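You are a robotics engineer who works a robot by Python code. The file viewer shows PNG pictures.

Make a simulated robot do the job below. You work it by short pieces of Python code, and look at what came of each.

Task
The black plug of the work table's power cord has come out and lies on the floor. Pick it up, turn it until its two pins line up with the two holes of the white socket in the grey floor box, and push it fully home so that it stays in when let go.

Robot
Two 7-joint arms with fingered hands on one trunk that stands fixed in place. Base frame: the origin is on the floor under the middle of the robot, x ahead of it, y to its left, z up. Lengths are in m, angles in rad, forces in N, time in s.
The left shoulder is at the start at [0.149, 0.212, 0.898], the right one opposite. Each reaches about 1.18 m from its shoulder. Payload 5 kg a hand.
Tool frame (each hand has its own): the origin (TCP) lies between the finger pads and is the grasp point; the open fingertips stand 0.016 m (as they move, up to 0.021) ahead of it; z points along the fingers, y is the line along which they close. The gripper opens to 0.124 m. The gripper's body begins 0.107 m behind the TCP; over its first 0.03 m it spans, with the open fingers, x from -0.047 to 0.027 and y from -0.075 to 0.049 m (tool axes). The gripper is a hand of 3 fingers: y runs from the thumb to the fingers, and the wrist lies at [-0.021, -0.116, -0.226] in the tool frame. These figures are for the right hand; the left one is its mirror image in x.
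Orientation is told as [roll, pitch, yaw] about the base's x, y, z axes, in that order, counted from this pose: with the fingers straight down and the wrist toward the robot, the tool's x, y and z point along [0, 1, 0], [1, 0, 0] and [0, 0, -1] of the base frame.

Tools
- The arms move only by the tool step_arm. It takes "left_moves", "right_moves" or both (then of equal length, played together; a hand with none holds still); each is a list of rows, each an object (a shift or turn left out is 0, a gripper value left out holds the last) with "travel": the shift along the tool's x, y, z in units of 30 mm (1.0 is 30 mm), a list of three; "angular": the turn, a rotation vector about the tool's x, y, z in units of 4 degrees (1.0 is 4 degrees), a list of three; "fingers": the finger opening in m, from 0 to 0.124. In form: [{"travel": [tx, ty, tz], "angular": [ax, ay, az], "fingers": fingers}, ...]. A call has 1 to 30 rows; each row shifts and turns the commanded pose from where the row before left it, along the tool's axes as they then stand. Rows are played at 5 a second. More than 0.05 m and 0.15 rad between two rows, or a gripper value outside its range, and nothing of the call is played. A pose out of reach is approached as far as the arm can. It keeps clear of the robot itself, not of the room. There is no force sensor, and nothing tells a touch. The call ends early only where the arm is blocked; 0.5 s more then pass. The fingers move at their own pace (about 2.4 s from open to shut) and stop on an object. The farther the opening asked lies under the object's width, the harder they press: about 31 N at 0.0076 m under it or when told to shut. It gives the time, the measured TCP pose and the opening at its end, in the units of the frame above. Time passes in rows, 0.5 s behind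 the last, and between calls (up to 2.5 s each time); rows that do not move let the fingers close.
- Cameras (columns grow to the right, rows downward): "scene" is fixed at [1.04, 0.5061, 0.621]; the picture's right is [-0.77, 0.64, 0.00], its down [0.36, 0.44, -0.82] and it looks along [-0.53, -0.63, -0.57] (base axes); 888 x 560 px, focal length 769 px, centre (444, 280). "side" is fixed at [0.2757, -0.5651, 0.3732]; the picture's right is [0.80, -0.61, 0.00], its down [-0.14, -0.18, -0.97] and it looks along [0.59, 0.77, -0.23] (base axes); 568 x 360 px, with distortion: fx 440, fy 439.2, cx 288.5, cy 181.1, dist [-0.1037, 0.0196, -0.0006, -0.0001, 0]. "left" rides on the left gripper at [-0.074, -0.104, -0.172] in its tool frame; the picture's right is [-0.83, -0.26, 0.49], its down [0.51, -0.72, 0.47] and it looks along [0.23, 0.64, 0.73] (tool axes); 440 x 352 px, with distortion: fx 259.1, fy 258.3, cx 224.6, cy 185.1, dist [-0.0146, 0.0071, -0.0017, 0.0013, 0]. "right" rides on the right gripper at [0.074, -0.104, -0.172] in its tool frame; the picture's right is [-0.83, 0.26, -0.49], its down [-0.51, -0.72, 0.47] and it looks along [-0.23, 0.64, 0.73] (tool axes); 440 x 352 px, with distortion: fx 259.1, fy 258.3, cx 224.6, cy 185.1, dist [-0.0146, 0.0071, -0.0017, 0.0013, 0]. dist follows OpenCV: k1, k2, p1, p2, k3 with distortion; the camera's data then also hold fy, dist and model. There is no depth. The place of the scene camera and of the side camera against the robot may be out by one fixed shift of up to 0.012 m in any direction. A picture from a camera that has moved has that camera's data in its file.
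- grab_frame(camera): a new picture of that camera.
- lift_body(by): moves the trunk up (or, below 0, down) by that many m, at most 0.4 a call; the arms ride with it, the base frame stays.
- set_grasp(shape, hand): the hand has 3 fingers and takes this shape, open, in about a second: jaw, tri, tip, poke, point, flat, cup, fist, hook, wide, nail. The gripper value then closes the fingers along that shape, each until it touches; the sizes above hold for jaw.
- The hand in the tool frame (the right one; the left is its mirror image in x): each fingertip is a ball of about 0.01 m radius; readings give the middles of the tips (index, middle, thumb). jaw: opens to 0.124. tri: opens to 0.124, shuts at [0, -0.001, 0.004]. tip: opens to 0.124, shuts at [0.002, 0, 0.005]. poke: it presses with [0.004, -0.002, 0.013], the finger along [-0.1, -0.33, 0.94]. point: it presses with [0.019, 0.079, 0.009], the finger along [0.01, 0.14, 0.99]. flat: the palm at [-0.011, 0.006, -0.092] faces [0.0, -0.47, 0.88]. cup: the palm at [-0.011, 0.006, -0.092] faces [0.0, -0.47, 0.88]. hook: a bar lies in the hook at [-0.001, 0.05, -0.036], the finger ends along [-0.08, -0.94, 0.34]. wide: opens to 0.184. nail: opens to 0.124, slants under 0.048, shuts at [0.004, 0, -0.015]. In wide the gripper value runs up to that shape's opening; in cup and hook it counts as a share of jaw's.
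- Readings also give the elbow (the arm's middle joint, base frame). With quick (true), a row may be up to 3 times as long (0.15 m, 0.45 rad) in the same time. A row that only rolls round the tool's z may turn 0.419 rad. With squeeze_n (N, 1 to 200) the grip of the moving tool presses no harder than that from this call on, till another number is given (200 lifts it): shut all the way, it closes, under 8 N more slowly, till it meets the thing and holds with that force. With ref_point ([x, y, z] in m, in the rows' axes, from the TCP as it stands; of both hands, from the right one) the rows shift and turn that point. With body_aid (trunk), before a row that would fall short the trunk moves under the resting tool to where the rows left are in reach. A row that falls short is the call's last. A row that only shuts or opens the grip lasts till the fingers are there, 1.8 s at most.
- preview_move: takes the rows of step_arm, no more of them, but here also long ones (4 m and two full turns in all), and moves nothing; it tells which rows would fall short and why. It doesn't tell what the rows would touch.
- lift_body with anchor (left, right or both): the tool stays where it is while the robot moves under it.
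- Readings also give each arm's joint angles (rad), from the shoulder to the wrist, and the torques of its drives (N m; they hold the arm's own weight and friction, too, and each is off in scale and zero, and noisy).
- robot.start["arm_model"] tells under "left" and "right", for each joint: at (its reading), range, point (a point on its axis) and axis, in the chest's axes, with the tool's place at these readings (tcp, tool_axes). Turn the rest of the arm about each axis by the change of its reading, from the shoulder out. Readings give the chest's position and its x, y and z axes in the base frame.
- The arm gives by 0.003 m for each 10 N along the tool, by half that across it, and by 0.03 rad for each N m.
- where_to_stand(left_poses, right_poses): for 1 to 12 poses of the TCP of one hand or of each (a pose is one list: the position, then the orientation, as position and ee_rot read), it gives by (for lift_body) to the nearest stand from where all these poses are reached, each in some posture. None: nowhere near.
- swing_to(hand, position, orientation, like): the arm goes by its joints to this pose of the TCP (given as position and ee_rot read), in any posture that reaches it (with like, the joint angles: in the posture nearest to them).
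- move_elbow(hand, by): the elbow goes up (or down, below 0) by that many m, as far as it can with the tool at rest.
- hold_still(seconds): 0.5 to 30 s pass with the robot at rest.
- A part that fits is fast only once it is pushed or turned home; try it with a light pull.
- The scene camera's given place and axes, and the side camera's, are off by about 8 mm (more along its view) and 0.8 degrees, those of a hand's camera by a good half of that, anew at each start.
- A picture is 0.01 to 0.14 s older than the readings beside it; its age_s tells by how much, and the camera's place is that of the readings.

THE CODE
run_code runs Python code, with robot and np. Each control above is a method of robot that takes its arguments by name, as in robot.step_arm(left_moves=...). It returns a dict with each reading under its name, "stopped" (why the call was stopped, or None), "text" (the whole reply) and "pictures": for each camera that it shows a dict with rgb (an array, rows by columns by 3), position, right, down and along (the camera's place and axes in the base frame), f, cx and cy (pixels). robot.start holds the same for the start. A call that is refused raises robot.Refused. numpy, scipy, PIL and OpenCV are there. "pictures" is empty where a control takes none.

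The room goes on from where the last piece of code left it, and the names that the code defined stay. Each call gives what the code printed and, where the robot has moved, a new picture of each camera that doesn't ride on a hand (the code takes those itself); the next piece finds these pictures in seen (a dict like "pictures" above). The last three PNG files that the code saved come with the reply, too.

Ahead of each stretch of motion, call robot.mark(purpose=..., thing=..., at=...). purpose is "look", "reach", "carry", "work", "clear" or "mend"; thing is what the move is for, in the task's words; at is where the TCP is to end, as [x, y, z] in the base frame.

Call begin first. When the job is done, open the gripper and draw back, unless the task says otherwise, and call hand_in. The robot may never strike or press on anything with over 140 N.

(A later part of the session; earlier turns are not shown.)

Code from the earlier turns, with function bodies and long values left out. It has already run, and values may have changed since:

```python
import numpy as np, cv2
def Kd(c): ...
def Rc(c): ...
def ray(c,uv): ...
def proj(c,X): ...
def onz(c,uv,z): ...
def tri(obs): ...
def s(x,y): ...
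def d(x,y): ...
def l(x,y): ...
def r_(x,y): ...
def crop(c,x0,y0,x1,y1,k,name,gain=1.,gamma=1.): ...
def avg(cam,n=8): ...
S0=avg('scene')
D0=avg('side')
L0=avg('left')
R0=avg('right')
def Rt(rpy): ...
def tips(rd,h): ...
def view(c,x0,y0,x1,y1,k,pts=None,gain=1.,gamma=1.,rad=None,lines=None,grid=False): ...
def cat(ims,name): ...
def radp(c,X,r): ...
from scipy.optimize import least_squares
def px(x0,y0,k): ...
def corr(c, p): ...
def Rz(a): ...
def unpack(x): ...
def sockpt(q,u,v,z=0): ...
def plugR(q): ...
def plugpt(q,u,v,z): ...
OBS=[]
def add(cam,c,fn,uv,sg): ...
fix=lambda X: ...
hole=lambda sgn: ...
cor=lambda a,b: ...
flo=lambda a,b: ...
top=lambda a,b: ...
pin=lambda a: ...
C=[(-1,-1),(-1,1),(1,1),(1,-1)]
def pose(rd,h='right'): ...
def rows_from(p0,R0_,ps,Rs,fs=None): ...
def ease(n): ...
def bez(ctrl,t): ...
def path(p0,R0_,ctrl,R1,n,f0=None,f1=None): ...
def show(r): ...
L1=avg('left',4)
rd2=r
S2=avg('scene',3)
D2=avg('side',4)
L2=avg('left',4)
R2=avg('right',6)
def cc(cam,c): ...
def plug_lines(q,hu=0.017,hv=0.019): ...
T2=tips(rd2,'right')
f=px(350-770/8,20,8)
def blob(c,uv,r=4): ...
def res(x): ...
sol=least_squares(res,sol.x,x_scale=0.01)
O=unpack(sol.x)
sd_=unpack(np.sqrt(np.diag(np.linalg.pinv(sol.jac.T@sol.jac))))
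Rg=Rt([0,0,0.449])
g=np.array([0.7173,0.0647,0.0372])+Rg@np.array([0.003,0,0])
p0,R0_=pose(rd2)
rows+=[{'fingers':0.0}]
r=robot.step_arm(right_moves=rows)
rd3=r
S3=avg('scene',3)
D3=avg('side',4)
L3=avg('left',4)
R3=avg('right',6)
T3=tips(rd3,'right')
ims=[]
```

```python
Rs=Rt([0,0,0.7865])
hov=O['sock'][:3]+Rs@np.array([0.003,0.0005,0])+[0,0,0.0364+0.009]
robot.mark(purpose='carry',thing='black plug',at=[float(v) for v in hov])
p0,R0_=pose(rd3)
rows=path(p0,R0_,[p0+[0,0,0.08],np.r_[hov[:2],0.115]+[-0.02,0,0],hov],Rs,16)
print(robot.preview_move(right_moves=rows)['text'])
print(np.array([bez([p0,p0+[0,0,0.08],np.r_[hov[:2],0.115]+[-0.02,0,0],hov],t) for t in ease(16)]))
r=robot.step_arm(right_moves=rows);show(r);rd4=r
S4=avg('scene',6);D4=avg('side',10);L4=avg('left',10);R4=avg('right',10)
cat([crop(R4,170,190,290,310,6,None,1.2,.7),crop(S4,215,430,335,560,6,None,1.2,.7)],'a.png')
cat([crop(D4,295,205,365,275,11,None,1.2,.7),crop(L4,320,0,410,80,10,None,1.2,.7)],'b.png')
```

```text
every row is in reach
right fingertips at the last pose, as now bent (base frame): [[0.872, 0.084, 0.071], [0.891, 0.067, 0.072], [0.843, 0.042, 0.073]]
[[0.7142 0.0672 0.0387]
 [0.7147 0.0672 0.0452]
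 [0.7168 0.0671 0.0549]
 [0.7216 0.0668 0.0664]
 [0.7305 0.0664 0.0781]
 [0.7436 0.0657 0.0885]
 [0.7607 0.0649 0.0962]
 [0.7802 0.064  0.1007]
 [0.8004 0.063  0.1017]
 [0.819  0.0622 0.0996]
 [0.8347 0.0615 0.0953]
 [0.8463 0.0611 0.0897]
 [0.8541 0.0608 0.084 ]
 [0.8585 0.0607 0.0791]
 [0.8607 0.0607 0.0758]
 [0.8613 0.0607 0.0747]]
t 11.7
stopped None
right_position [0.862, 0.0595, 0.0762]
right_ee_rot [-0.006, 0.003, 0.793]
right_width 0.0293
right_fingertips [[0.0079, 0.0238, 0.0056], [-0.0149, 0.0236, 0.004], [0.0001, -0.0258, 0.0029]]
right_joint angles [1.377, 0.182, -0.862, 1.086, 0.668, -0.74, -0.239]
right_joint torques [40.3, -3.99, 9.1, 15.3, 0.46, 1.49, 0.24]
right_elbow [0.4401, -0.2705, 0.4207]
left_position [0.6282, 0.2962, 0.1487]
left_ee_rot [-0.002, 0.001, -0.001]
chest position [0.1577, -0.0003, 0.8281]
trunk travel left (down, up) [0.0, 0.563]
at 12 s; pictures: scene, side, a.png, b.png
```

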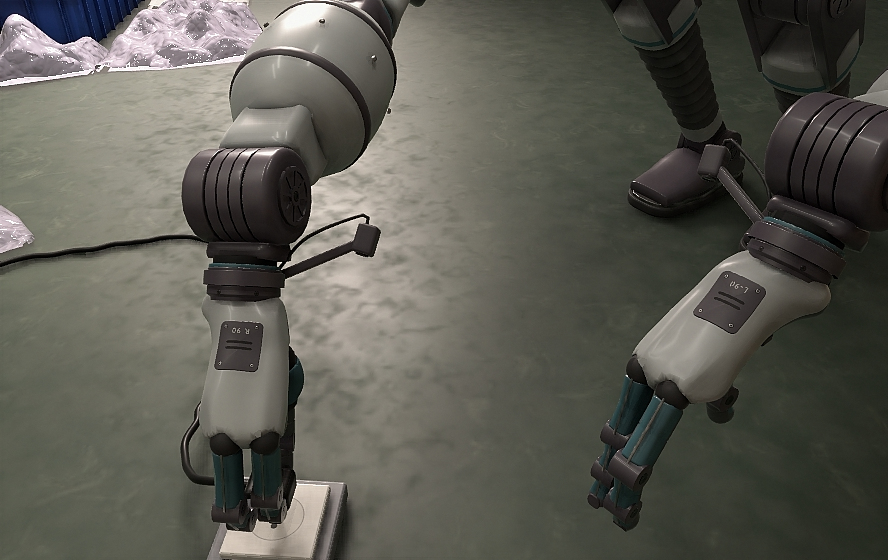

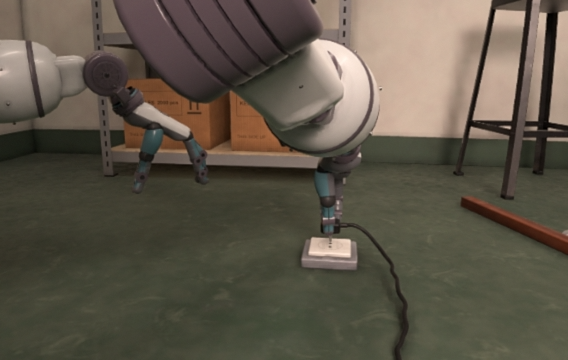

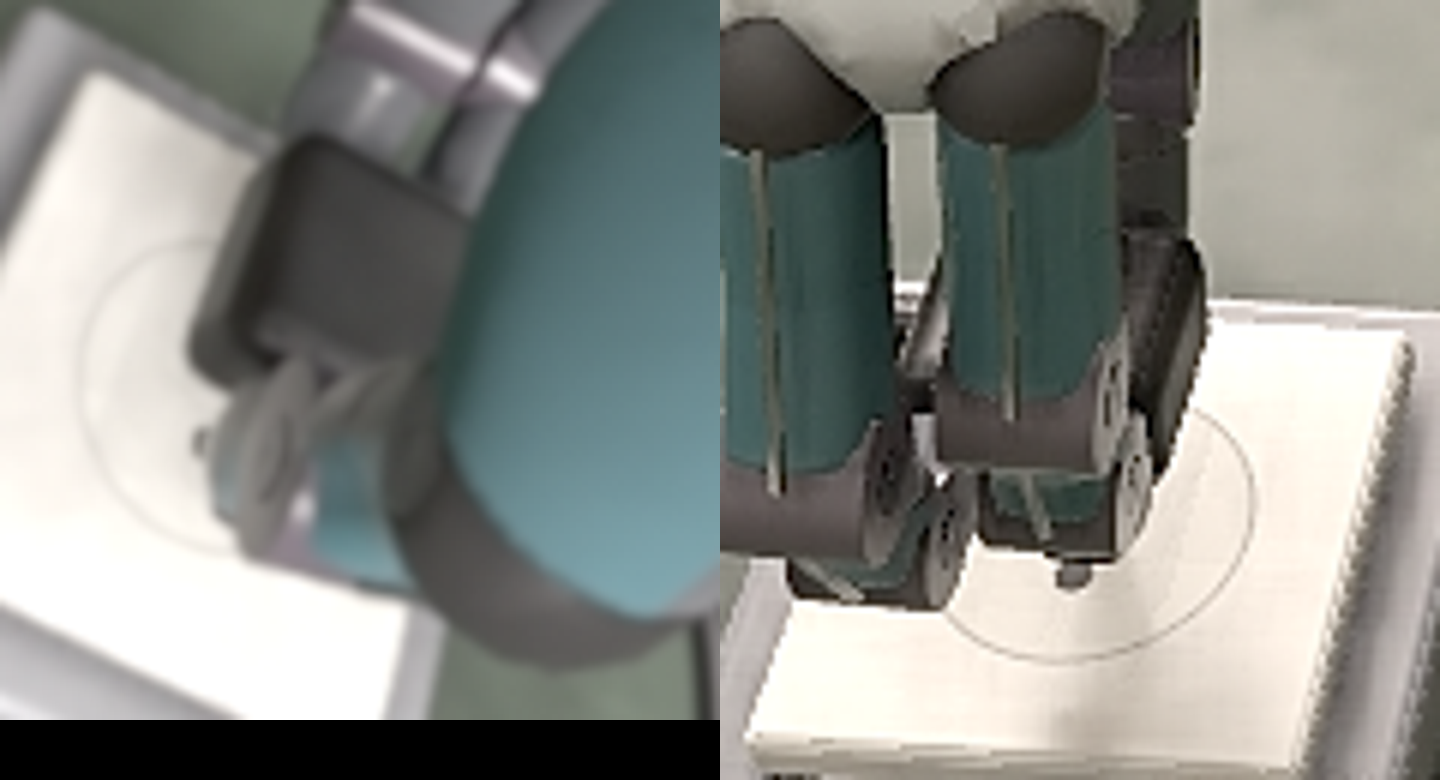

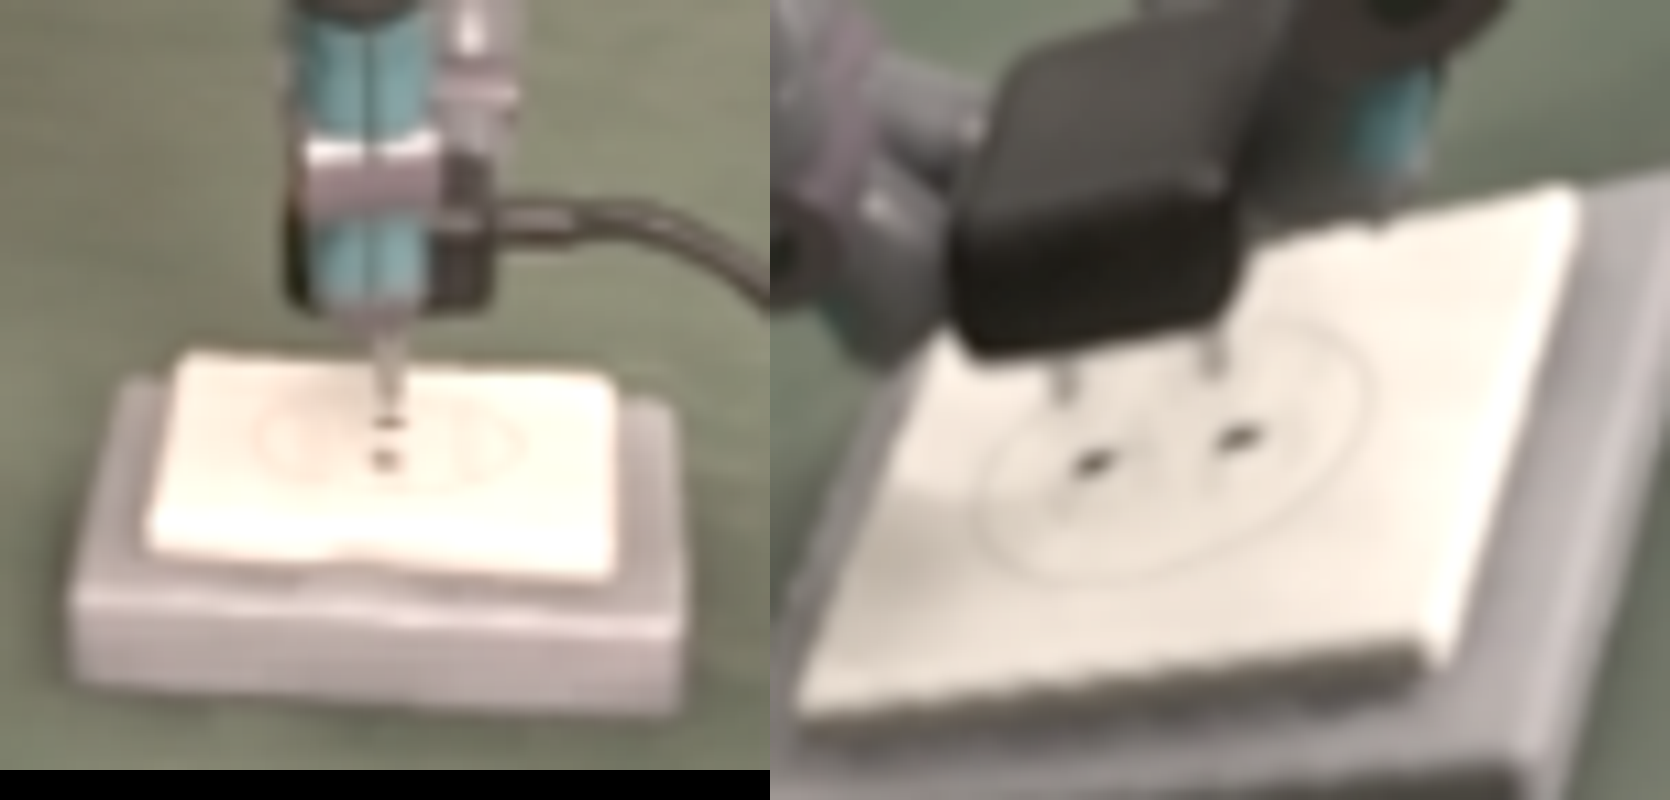

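```python
crop(L4,330,0,390,60,18,'a.png')
crop(D4,315,213,350,253,28,'b.png',1.0,.8)
crop(R4,180,200,260,290,12,'c.png',1.0,.7)
for cam,c in [('left',L4),('side',D4),('right',R4),('scene',S4)]:
    print(cam,proj(cc(cam,c),[hole(-1)(O),hole(1)(O)]))
print(blob(L4,(366.4,43.1)),blob(L4,(351.9,45.7)))
```

```text
left [[366.7085  43.4874]
 [351.9117  45.909 ]]
side [[329.6097 246.4045]
 [329.9478 242.9292]]
right [[202.1087 262.1708]
 [208.4213 244.6007]]
scene [[278.7134 508.2903]
 [273.4315 525.3244]]
[366.2911  43.3621] [351.9196  45.9515]
at 12 s; pictures: a.png, b.png, c.png
```

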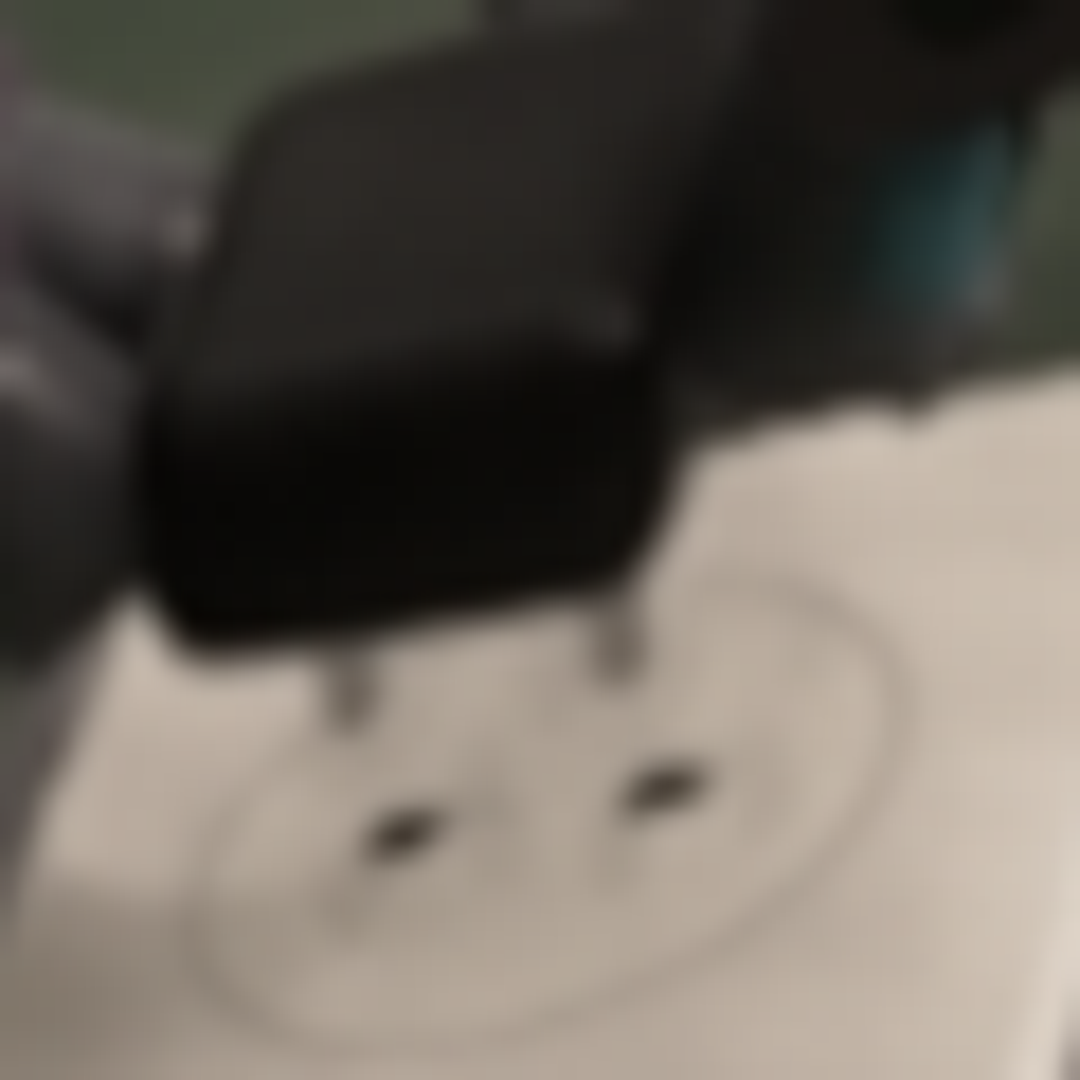

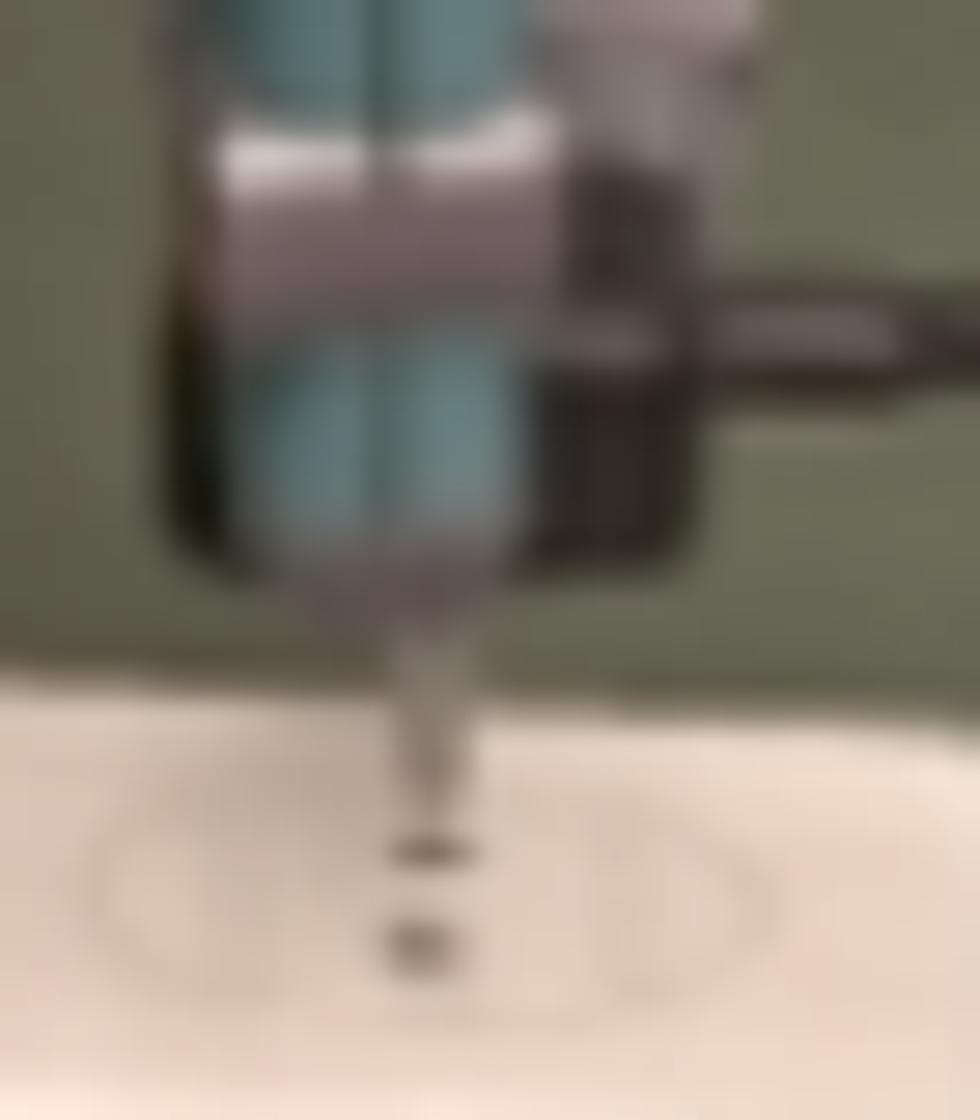

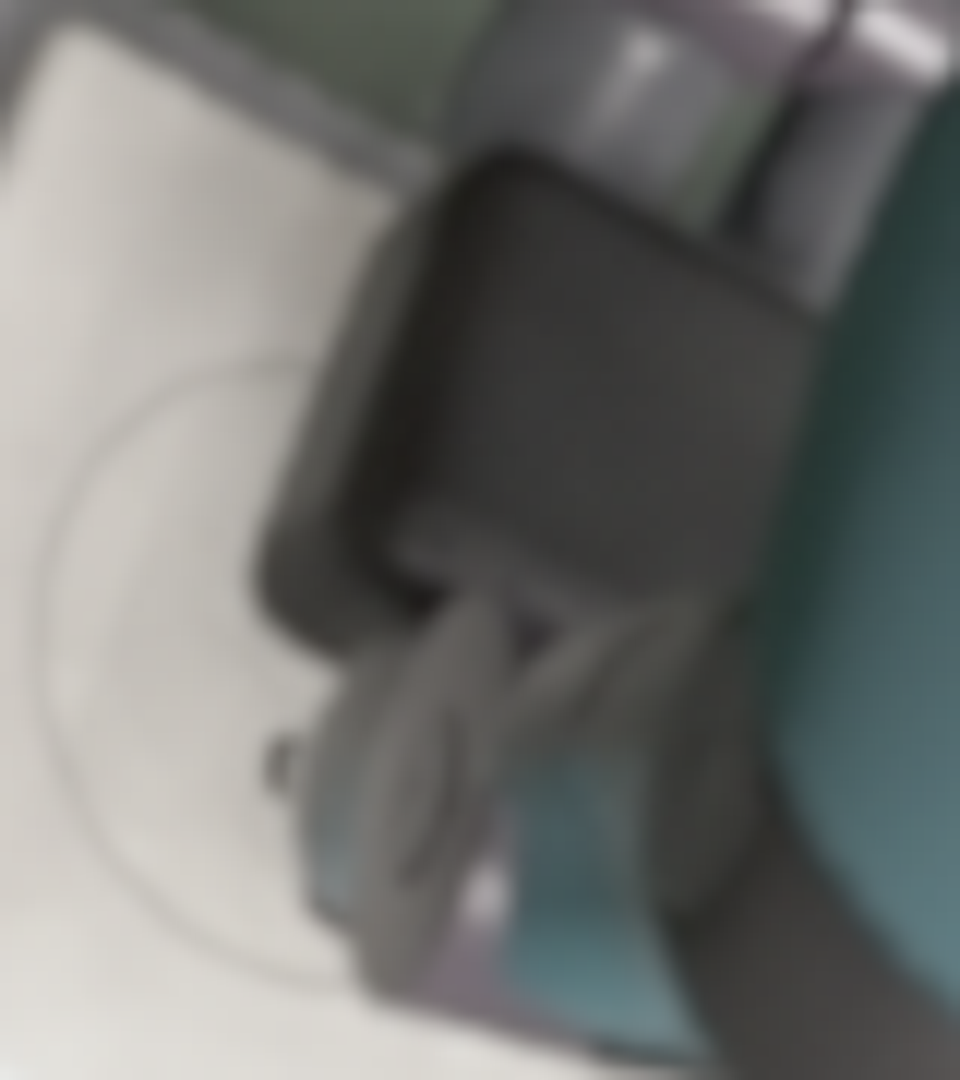

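```python
from scipy.ndimage import map_coordinates, gaussian_filter1d
from scipy.spatial import ConvexHull
def rays(c,uv):
    K,dd=Kd(c);p=cv2.undistortPoints(np.array(uv,float).reshape(-1,1,2),K,dd)[:,0]
    v=np.c_[p,np.ones(len(p))]@Rc(c);return np.array(c['position']),v/np.linalg.norm(v,axis=1)[:,None]
def inner(dm):
    hu,hv,z0,z1,r=dm[:5]
    return np.array([[a*(hu-r),b*(hv-r),z] for a in(-1,1) for b in(-1,1) for z in(z0+r,z1-r)])
EDG=[(i,j) for i in range(8) for j in range(i+1,8) if bin(i^j).count('1')==1]
def boxdist(c,uv,q,dm):
    o,v=rays(c,uv);V=q[:3]+inner(dm)@plugR(q).T-o
    best=np.full(len(v),9.)
    for i,j in EDG:
        a=V[i]-(v@V[i])[:,None]*v;b=V[j]-(v@V[j])[:,None]*v;e=b-a
        t=np.clip(-(a*e).sum(1)/(e*e).sum(1),0,1);best=np.minimum(best,np.linalg.norm(a+t[:,None]*e,axis=1))
    return (best-dm[4])*c['f']/((q[:3]-o)@c['along'])
sph=np.random.RandomState(0).randn(1500,3);sph/=np.linalg.norm(sph,axis=1)[:,None]
def outline(c,q,dm,step=1.0):
    X=(inner(dm)[:,None]+dm[4]*sph[None]).reshape(-1,3)@plugR(q).T+q[:3]
    p=proj(c,X);h=p[ConvexHull(p).vertices];h=np.vstack([h,h[:1]])
    s_=np.r_[0,np.cumsum(np.linalg.norm(np.diff(h,axis=0),axis=1))];t=np.arange(0,s_[-1],step)
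    P_=np.c_[np.interp(t,s_,h[:,0]),np.interp(t,s_,h[:,1])]
    tg=np.roll(P_,-1,0)-np.roll(P_,1,0);tg/=np.linalg.norm(tg,axis=1)[:,None]
    n=np.c_[tg[:,1],-tg[:,0]]
    if ((P_-P_.mean(0))*n).sum()<0:n=-n
    return P_,n
def edges(c,P_,n,w=2.5,thr=6):
    g=c['rgb'].mean(2);s_=np.arange(-w-1,w+1.01,0.1);out=[]
    for p,m in zip(P_,n):
        xy=p+s_[:,None]*m
        if xy[:,0].max()>g.shape[1]-1 or xy.min()<0: continue
        pr=map_coordinates(g,[xy[:,1],xy[:,0]],order=1);dv=gaussian_filter1d(pr,4,order=1,mode='nearest')*10
        k=np.argmax(dv[10:-10])+10
        if dv[k]>thr and 10<k<len(s_)-11: out.append(xy[k])
    return np.array(out)
def inrect(p,rects):
    m=np.zeros(len(p),bool)
    for x0,y0,x1,y1 in rects: m|=(p[:,0]>=x0)&(p[:,0]<=x1)&(p[:,1]>=y0)&(p[:,1]<=y1)
    return m
dm=np.array([0.017,0.019,0.019,0.042,0.004])
qf=O['plug'][:6].copy()
qh=np.r_[O['sock'][:3]+Rz(.7865)@[0.003,0,0.0105],0.7865,0,0]
VW={'S0':('scene',S0,'f',[(375,425,388,442),(396,459,408,470)],None),
 'D0':('side',D0,'f',[(279,257,290,267),(264,267,276,280)],None),
 'L0':('left',L0,'f',[(430,125,440,145)],None),
 'L1':('left',L1,'f',[(434,70,440,90)],None),
 'R2':('right',R2,'f',[(200,262,240,290),(222,252,240,265),(186,266,192,275)],None),
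 'L4':('left',L4,'h',[(346,34,352,42),(361,31,367,38)],[(337,23,368,40),(341,0,356,11)]),
 'D4':('side',D4,'h',[],[(318,223,323.5,236),(334,228,342,236)]),
 'R4':('right',R4,'h',[],[(198,217,214,254),(222,211,246,227)]),
 'S4':('scene',S4,'h',[],[(290,469,300,500),(288,498,300,508)])}
ED={}
def getedges(keys,qs,cf,w=2.5):
    for k in keys:
        cam,c,which,ex,inc=VW[k];P_,n=outline(cf(k),qs[which],dm,1.5 if cam=='scene' else 1.5)
        m=~inrect(P_,ex)
        if inc: m&=inrect(P_,inc)
        ED[k]=edges(c,P_[m],n[m],w,3)
def showfit(keys,qs,cf,name):
    ims=[]
    for k in keys:
        cam,c,which,ex,inc=VW[k];q=qs[which];P_,n=outline(cf(k),q,dm)
        m=P_.mean(0);h=int(np.ptp(P_,axis=0).max()*0.5+12);x0=int(m[0]-h);y0=max(0,int(m[1]-h+3));kk=max(1,int(500/(2*h)))
        x0=min(x0,c['rgb'].shape[1]-2*h)
        ims.append(view(c,x0,y0,x0+2*h,y0+2*h,kk,ED[k],1.1,.6,None,[np.vstack([P_,P_[:1]])]+[proj(cf(k),[plugpt(q,a*0.0095,0,0),plugpt(q,a*0.0095,0,.019)]) for a in(-1,1)]))
    cat(ims,name)
cf=lambda k:cc(VW[k][0],VW[k][1]);qs={'f':qf,'h':qh}
getedges(VW,qs,cf)
showfit(['S0','D0','L0'],qs,cf,'a.png');showfit(['L1','R2','S4'],qs,cf,'b.png');showfit(['L4','D4','R4'],qs,cf,'c.png')
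```

```text
at 12 s; pictures: a.png, b.png, c.png
```

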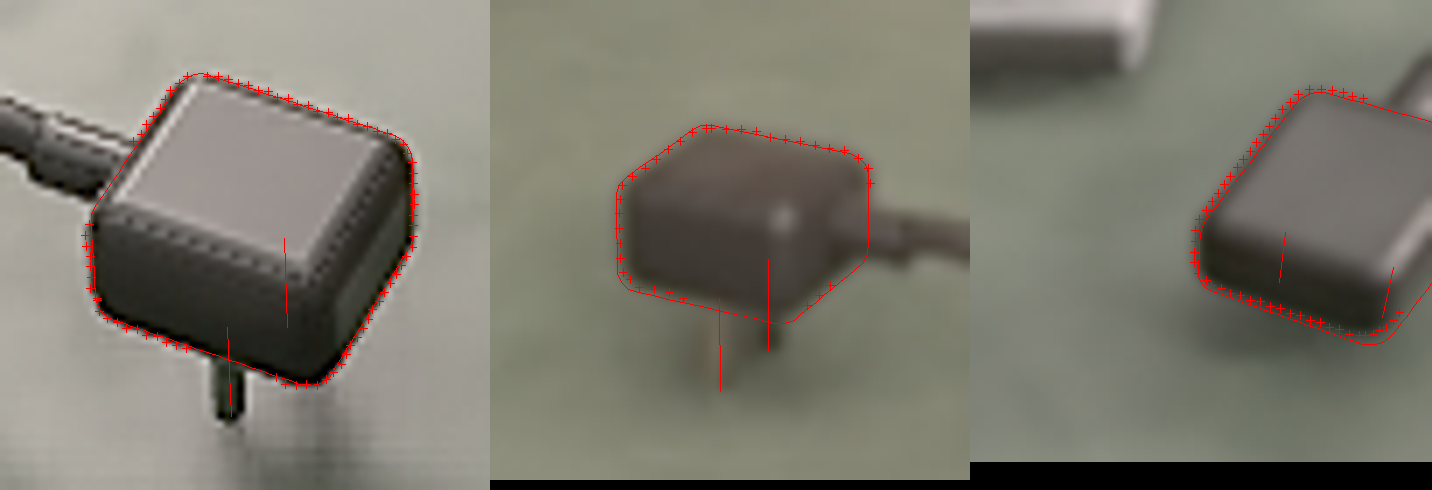

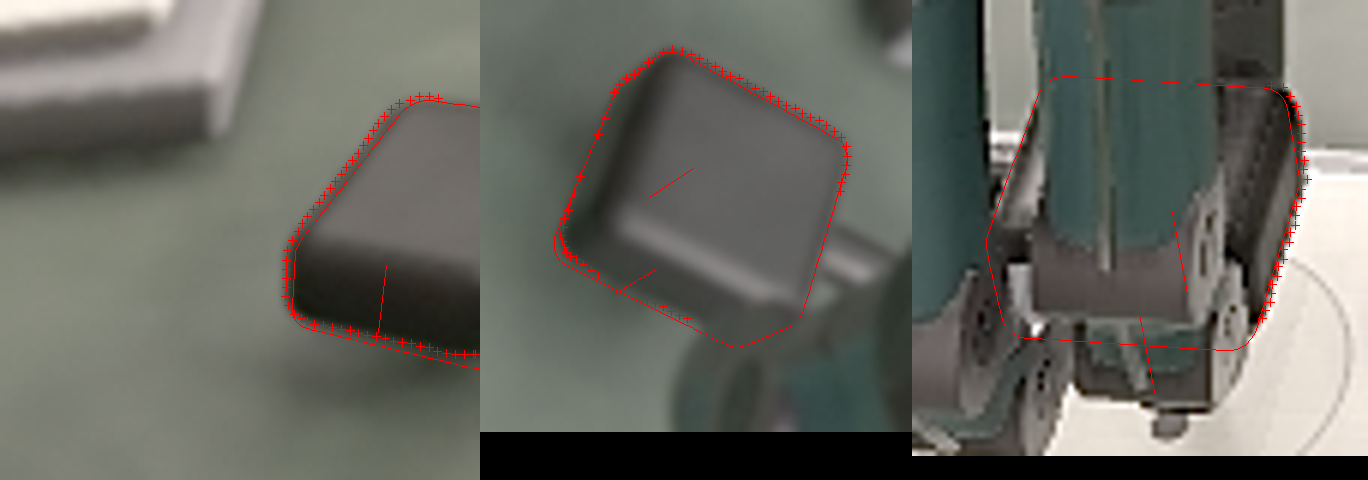

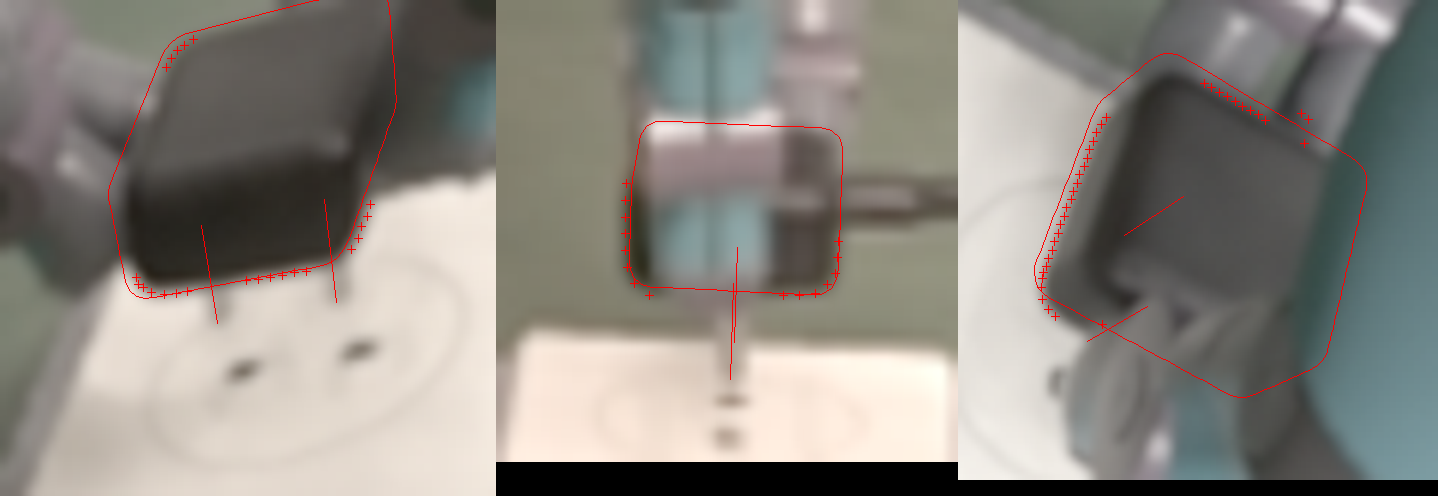

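```python
def ridge(c,cam,rad=0.0235,w=2.0,thr=2.0):
    c2=cc(cam,c);th=np.linspace(0,2*np.pi,60,endpoint=False)
    P_=proj(c2,[sockpt(O['sock'],rad*np.cos(a),rad*np.sin(a)) for a in th])
    tg=np.roll(P_,-1,0)-np.roll(P_,1,0);tg/=np.linalg.norm(tg,axis=1)[:,None];n=np.c_[tg[:,1],-tg[:,0]]
    g=c['rgb'].mean(2);s_=np.arange(-w-2,w+2.01,0.1);out=[]
    for p,m in zip(P_,n):
        xy=p+s_[:,None]*m
        if xy.min()<0: continue
        pr=map_coordinates(g,[xy[:,1],xy[:,0]],order=3)
        if pr.min()<0.7*pr.max() or pr.mean()<110: continue
        dv=gaussian_filter1d(pr,5,order=2,mode='nearest')*100;k=np.argmax(dv[20:-20])+20
        if dv[k]>thr and 20<k<len(s_)-21: out.append(xy[k])
    return np.array(out)
print([np.linalg.norm(onz(cc('scene',S0),px(195,465,8)(*p),O['sock'][2])-O['sock'][:3]) for p in[(434,450),(873,390),(690,240),(610,602)]])
RG={}
for k,cam,c in [('S0','scene',S0),('S4','scene',S4),('L4','left',L4),('R4','right',R4)]:
    RG[k]=(cam,c,ridge(c,cam,0.024));print(k,len(RG[k][2]))
names={'scene':6,'side':6,'left':6,'right':6,'sock':7,'plug':8,'pp':2,'dm':5,'qh':6,'rad':1,'bias':4,'nz':36}
NZ={id(c):i for i,c in enumerate([L0,L1,L4,R0,R2,R4])}
def camf(o,cam,c):
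    p=o[cam].copy()
    if id(c) in NZ: p=p+o['nz'][6*NZ[id(c)]:6*NZ[id(c)]+6]
    return corr(c,p)
OBS0=list(OBS)
OBS=list(OBS0)
hp=lambda a:(lambda o:plugpt(o['qh'],a*o['sock'][6],0,0.002))
f=px(330,0,18);add('left',L4,hp(1),f(346,708),.45);add('left',L4,hp(-1),f(617,660),.45)
add('side',D4,hp(-1),px(315,213,28)(433,795),.4)
add('left',L4,hole(-1),blob(L4,(366.4,43.1)),.2);add('left',L4,hole(1),blob(L4,(351.9,45.7)),.2)
add('right',R4,cor(1,1),px(180,200,12)(62,12),.8)
f=px(180,200,12)
add('right',R4,lambda o:plugpt(o['qh'],-o['plug'][6],o['pp'][0],o['plug'][7]),f(430,515),1.5)
CI=['scene','side','left','right']
def res2(x):
    o=unpack(x);r=[];cache={}
    def C_(cam,c):
        if id(c) not in cache: cache[id(c)]=camf(o,cam,c)
        return cache[id(c)]
    for cam,c,fn,uv,sg in OBS: r+=list((proj(C_(cam,c),fn(o))[0]-uv)/sg)
    q={'f':o['plug'][:6],'h':o['qh']}
    for k,(cam,c,which,_,_) in VW.items():
        r+=list((boxdist(C_(cam,c),ED[k],q[which],o['dm'])-o['bias'][CI.index(cam)])/0.45)
    for k,(cam,c,p) in RG.items():
        o_,v=rays(C_(cam,c),p);X=o_+v*((o['sock'][2]-o_[2])/v[:,2])[:,None]
        r+=list((np.linalg.norm(X-o['sock'][:3],axis=1)-o['rad'][0])/0.0005)
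    for k in['scene','side']: r+=list(o[k][:3]/[.009,.009,.014])+list(o[k][3:]/0.01)
    for k in['left','right']: r+=list(o[k][:3]/[.004,.004,.012])+list(o[k][3:]/0.007)
    r+=[o['plug'][2]/0.0005,o['plug'][5]/0.01,o['plug'][4]/0.1,o['pp'][1],(o['dm'][3]-o['plug'][7])/0.0002]
    r+=list(o['bias']/0.25)+list(o['nz']/np.tile([.0004]*3+[.002]*3,6))
    return np.array(r)
x0=np.r_[sol.x,dm,qh,0.024,np.zeros(40)]
import time;t0=time.time()
sol2=least_squares(res2,x0,x_scale=0.01,loss='soft_l1',f_scale=1.5,max_nfev=15);O=unpack(sol2.x);print(time.time()-t0)
cov=np.linalg.pinv(sol2.jac.T@sol2.jac);sd_=unpack(np.sqrt(np.diag(cov)))
for k in O:
    if k!='nz':print(k,O[k],'\n   +-',sd_[k])
def rel(o,key='qh'): return np.r_[Rz(o['sock'][3]).T@(o[key][:3]-o['sock'][:3]),o[key][3]-o['sock'][3],o[key][4:6]]
J=np.array([(rel(unpack(sol2.x+1e-6*e))-rel(O))/1e-6 for e in np.eye(len(x0))]).T
print('rel',rel(O),np.sqrt(np.diag(J@cov@J.T)))
dm=O['dm'];qs={'f':O['plug'][:6],'h':O['qh']};cf=lambda k:camf(O,VW[k][0],VW[k][1])
getedges(VW,qs,cf,1.5)
showfit(['S0','D0','L0'],qs,cf,'a.png');showfit(['L1','R2','S4'],qs,cf,'b.png');showfit(['L4','D4','R4'],qs,cf,'c.png')
```

```text
[np.float64(0.024753150486627525), np.float64(0.025081847213391892), np.float64(0.02555266240684336), np.float64(0.02506379973158548)]
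S0 29
S4 25
L4 49
R4 29
19.266030311584473
scene [-0.0011  0.0049  0.0047  0.007  -0.009  -0.0085] 
   +- [0.0025 0.0023 0.0016 0.003  0.0033 0.0021]
side [-0.0036  0.0021  0.0102  0.0102 -0.0092  0.0034] 
   +- [0.0025 0.0022 0.0017 0.0027 0.0031 0.0024]
left [ 0.0009  0.006   0.023   0.0088  0.003  -0.0034] 
   +- [0.0012 0.0009 0.0013 0.0031 0.0036 0.0026]
right [-0.0006 -0.0008 -0.005   0.0048 -0.0017  0.0026] 
   +- [0.0012 0.0013 0.0014 0.0049 0.004  0.0034]
sock [0.863  0.0576 0.0293 0.7859 0.041  0.0537 0.0095] 
   +- [0.0006 0.0006 0.0005 0.0045 0.0002 0.0007 0.0001]
plug [ 0.718   0.0642 -0.0001  0.4513 -0.0034 -0.0007  0.0131  0.0423] 
   +- [0.0006 0.0006 0.0004 0.0055 0.0078 0.0075 0.0003 0.0005]
pp [0.0149 0.    ] 
   +- [0.0002 1.    ]
dm [0.0177 0.0196 0.0191 0.0425 0.0058] 
   +- [0.0002 0.0002 0.0004 0.0004 0.0004]
qh [ 0.8642  0.0591  0.0396  0.7856 -0.0053 -0.0105] 
   +- [0.0008 0.0007 0.0005 0.0093 0.0131 0.0145]
rad [0.0248] 
   +- [0.0001]
bias [ 0.0047 -0.0021 -0.0024 -0.0013] 
   +- [0.1515 0.1015 0.1225 0.1561]
rel [ 0.0019  0.0003  0.0103 -0.0003 -0.0053 -0.0105] [0.0004 0.0004 0.0004 0.0098 0.0131 0.0145]
at 12 s; pictures: a.png, b.png, c.png
```

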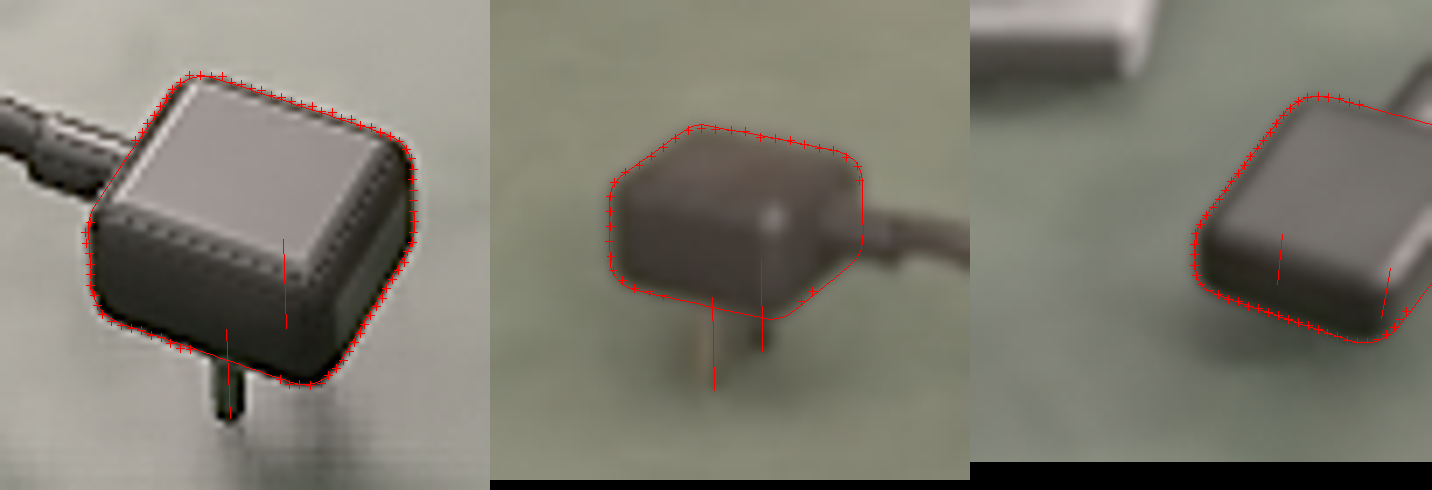

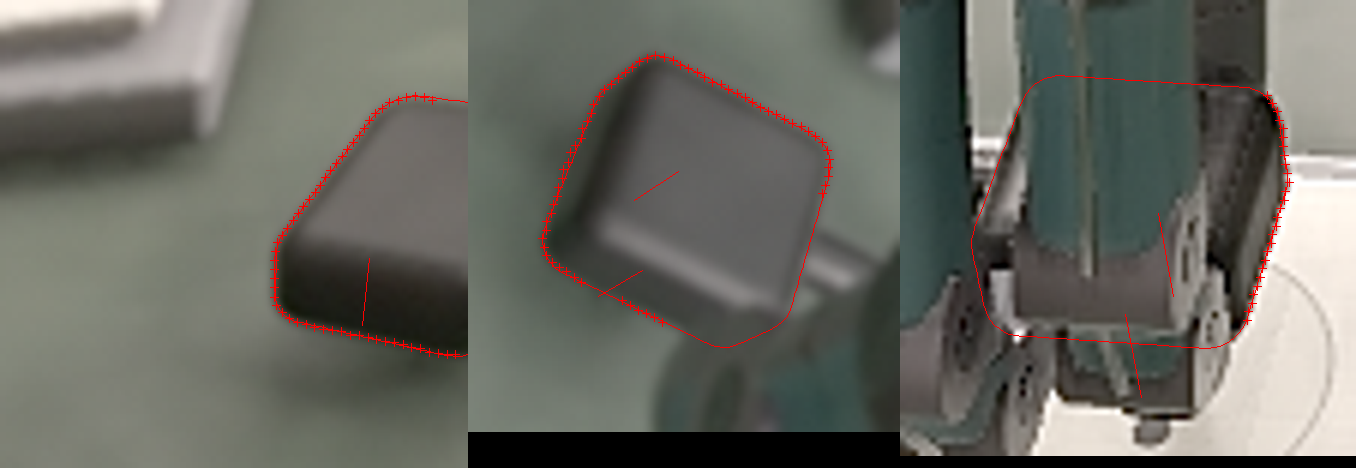

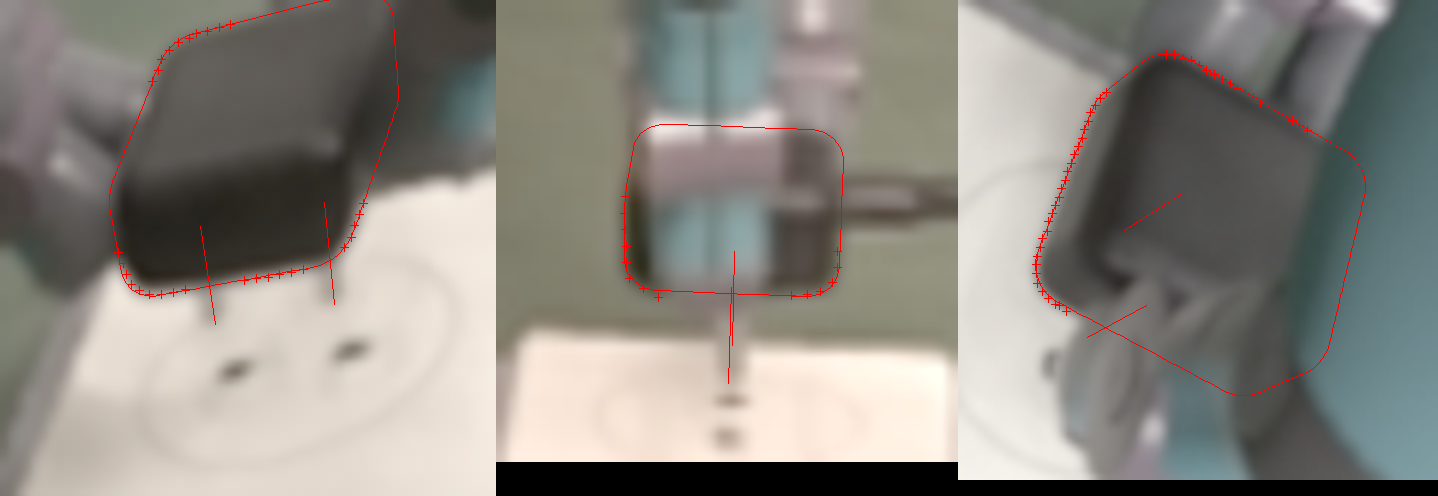

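```python
p0,R0_=pose(rd4)
dl=Rz(O['sock'][3])@np.array([-0.0019,-0.0002,-0.0085])
robot.mark(purpose='carry',thing='black plug',at=[float(v) for v in p0+dl])
rows=path(p0,R0_,[p0+dl*[1,1,0.5],p0+dl],R0_,4)
r=robot.step_arm(right_moves=rows);show(r);rd5=r
S5=avg('scene',6);D5=avg('side',10);L5=avg('left',10);R5=avg('right',10)
cat([crop(R5,170,190,290,310,6,None,1.1,.7),crop(S5,215,430,335,560,6,None,1.1,.7)],'a.png')
cat([crop(D5,312,218,348,256,20,None,1.0,.8),crop(L5,330,5,390,60,14,None,1.0,.9)],'b.png')
print(Rz(O['sock'][3]).T@(pose(rd5)[0]-p0))
```

```text
t 12.8
stopped None
right_position [0.8598, 0.0591, 0.0686]
right_ee_rot [-0.006, 0.003, 0.793]
right_width 0.0293
right_fingertips [[0.0079, 0.0238, 0.0056], [-0.0149, 0.0236, 0.004], [0.0001, -0.0258, 0.0029]]
right_joint angles [1.372, 0.18, -0.862, 1.07, 0.674, -0.724, -0.251]
right_joint torques [40.03, -4.39, 8.96, 14.64, 0.47, 1.43, 0.21]
right_elbow [0.4355, -0.2693, 0.4186]
left_position [0.6282, 0.2963, 0.1487]
left_ee_rot [-0.002, 0.001, -0.001]
chest position [0.1577, -0.0003, 0.8281]
trunk travel left (down, up) [0.0, 0.563]
[-0.0018  0.0013 -0.0076]
at 13 s; pictures: scene, side, a.png, b.png
```

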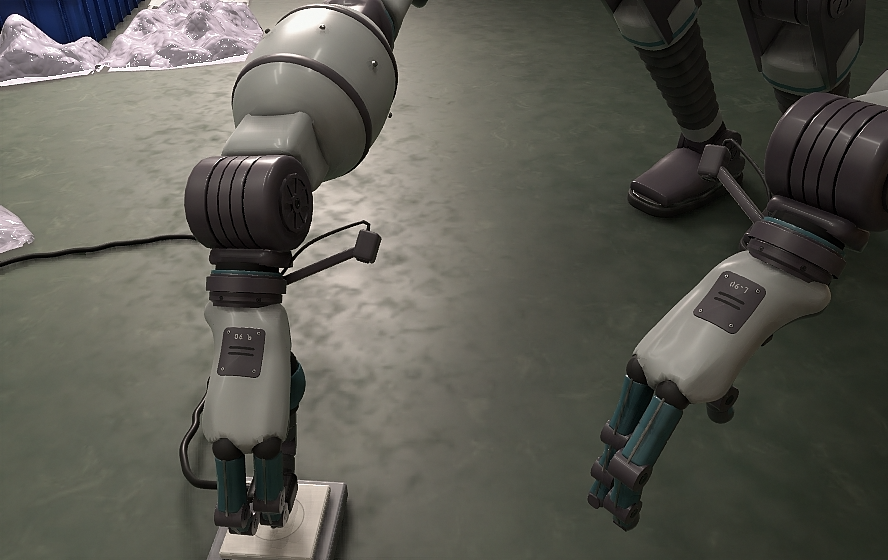

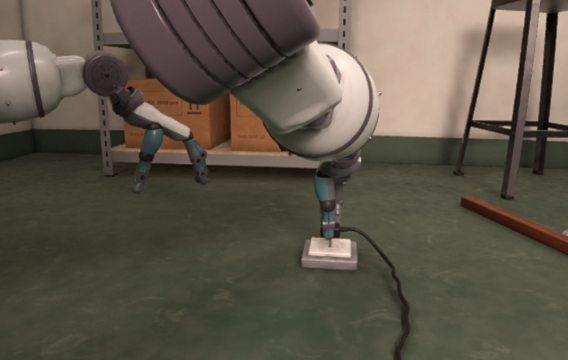

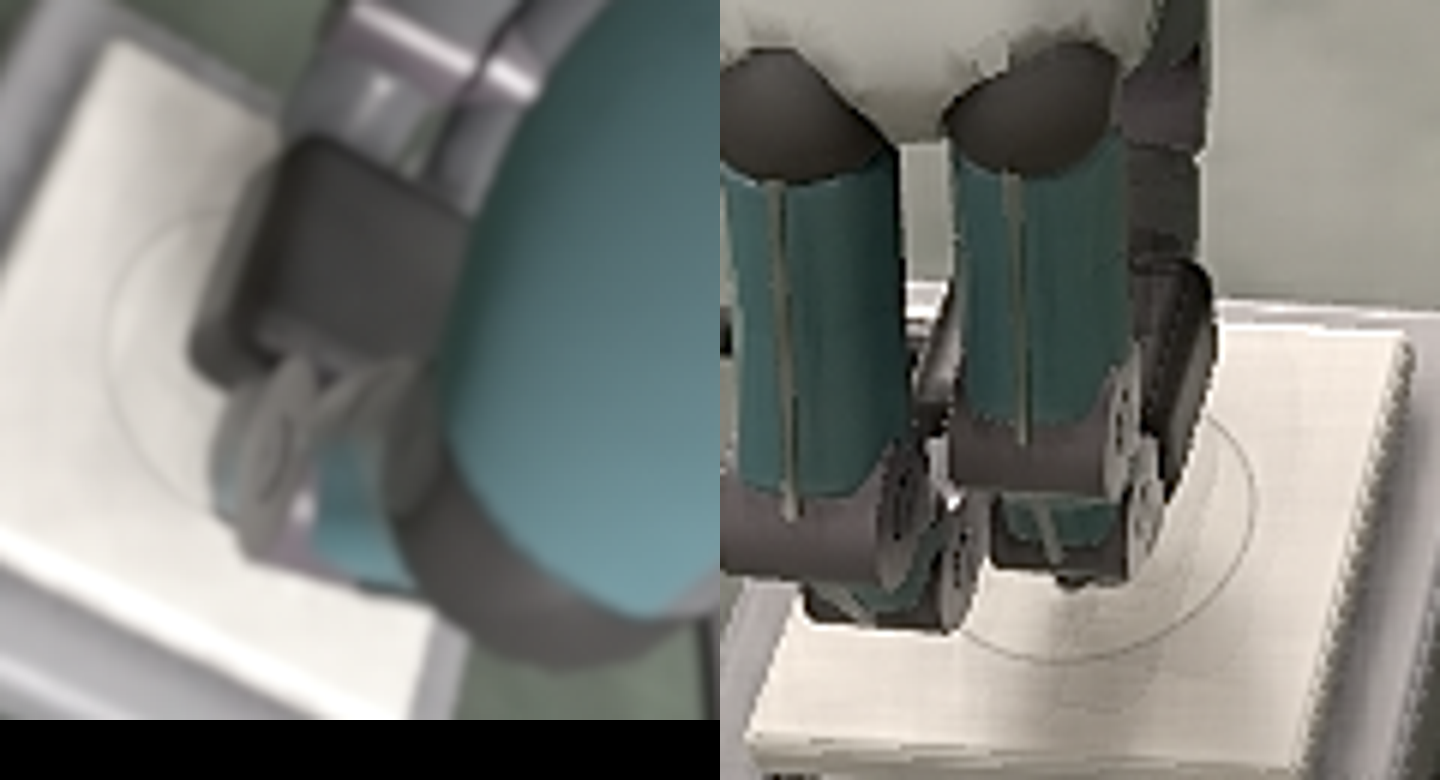

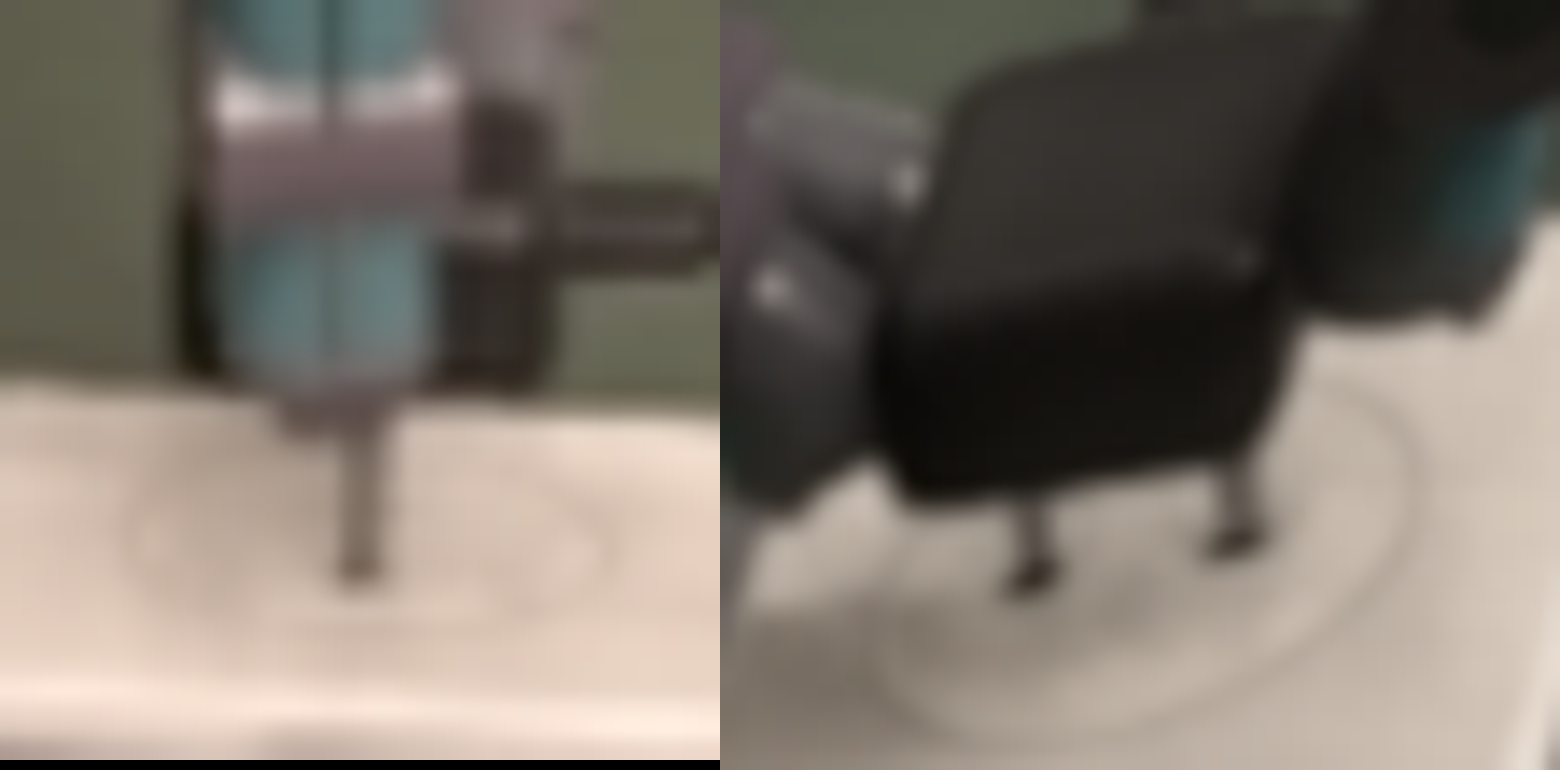

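```python
NZ4={'left':2,'right':5}
def camn(cam,c):
    p=O[cam].copy()
    if cam in NZ4: p=p+O['nz'][6*NZ4[cam]:6*NZ4[cam]+6]
    return corr(c,p)
qh4=O['qh'].copy()
REF={k:(VW[k][0],proj(camn(VW[k][0],VW[k][1]),plugpt(qh4,0,0,.03))[0],VW[k][3],VW[k][4]) for k in['L4','D4','S4','R4']}
def fitplug(cs,q0,name='c.png',use=('left','side','scene','right')):
    q=q0.copy()
    for it,w in enumerate([2.5,1.5]):
        E={}
        for k,(cam,c0,ex,inc) in REF.items():
            if cam not in use: continue
            c=camn(cam,cs[cam]);sh=proj(c,plugpt(q,0,0,.03))[0]-c0;sh=np.r_[sh,sh]
            P_,n=outline(c,q,dm,1.2);m=~inrect(P_,[np.array(a)+sh for a in ex])&inrect(P_,[np.array(a)+sh for a in inc])
            E[cam]=(c,edges(cs[cam],P_[m],n[m],w,3))
        def rr(x): return np.concatenate([boxdist(c,e,x,dm)/0.4 for c,e in E.values() if len(e)]+[(x[3:]-q0[3:])/0.03])
        so=least_squares(rr,q,x_scale=0.01,loss='soft_l1');q=so.x
    ims=[]
    for cam,(c,e) in E.items():
        P_,n=outline(c,q,dm);m=P_.mean(0);h=int(np.ptp(P_,axis=0).max()*0.5+12);x0=int(m[0]-h);y0=max(0,int(m[1]-h+3));kk=max(1,int(450/(2*h)))
        ims.append(view(c,x0,y0,x0+2*h,y0+2*h,kk,e,1.1,.6,None,[np.vstack([P_,P_[:1]])]))
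    if name: cat(ims,name)
    print('rel',rel({'sock':O['sock'],'qh':q}),'+-',np.sqrt(np.diag(np.linalg.pinv(so.jac.T@so.jac))))
    return q
q5=fitplug(dict(left=L5,side=D5,scene=S5,right=R5),qh4+np.r_[dl,0,0,0])
q5b=fitplug(dict(left=L5,side=D5,scene=S5,right=R5),qh4+np.r_[dl,0,0,0],None,('left','side','scene'))
q4b=fitplug(dict(left=L4,side=D4,scene=S4,right=R4),qh4,None,('left','side','scene'))
```

```text
rel [ 0.0026  0.0027  0.0027  0.0365  0.0499 -0.096 ] +- [0.0005 0.0007 0.0002 0.0109 0.0134 0.0217]
rel [-0.0007  0.0005  0.0021 -0.0002  0.0072 -0.0187] +- [0.0004 0.0005 0.0001 0.0096 0.0118 0.0165]
rel [ 0.0015  0.0004  0.0103 -0.0019 -0.0034 -0.0055] +- [0.0004 0.0005 0.0001 0.0093 0.0118 0.016 ]
at 13 s; pictures: c.png
```

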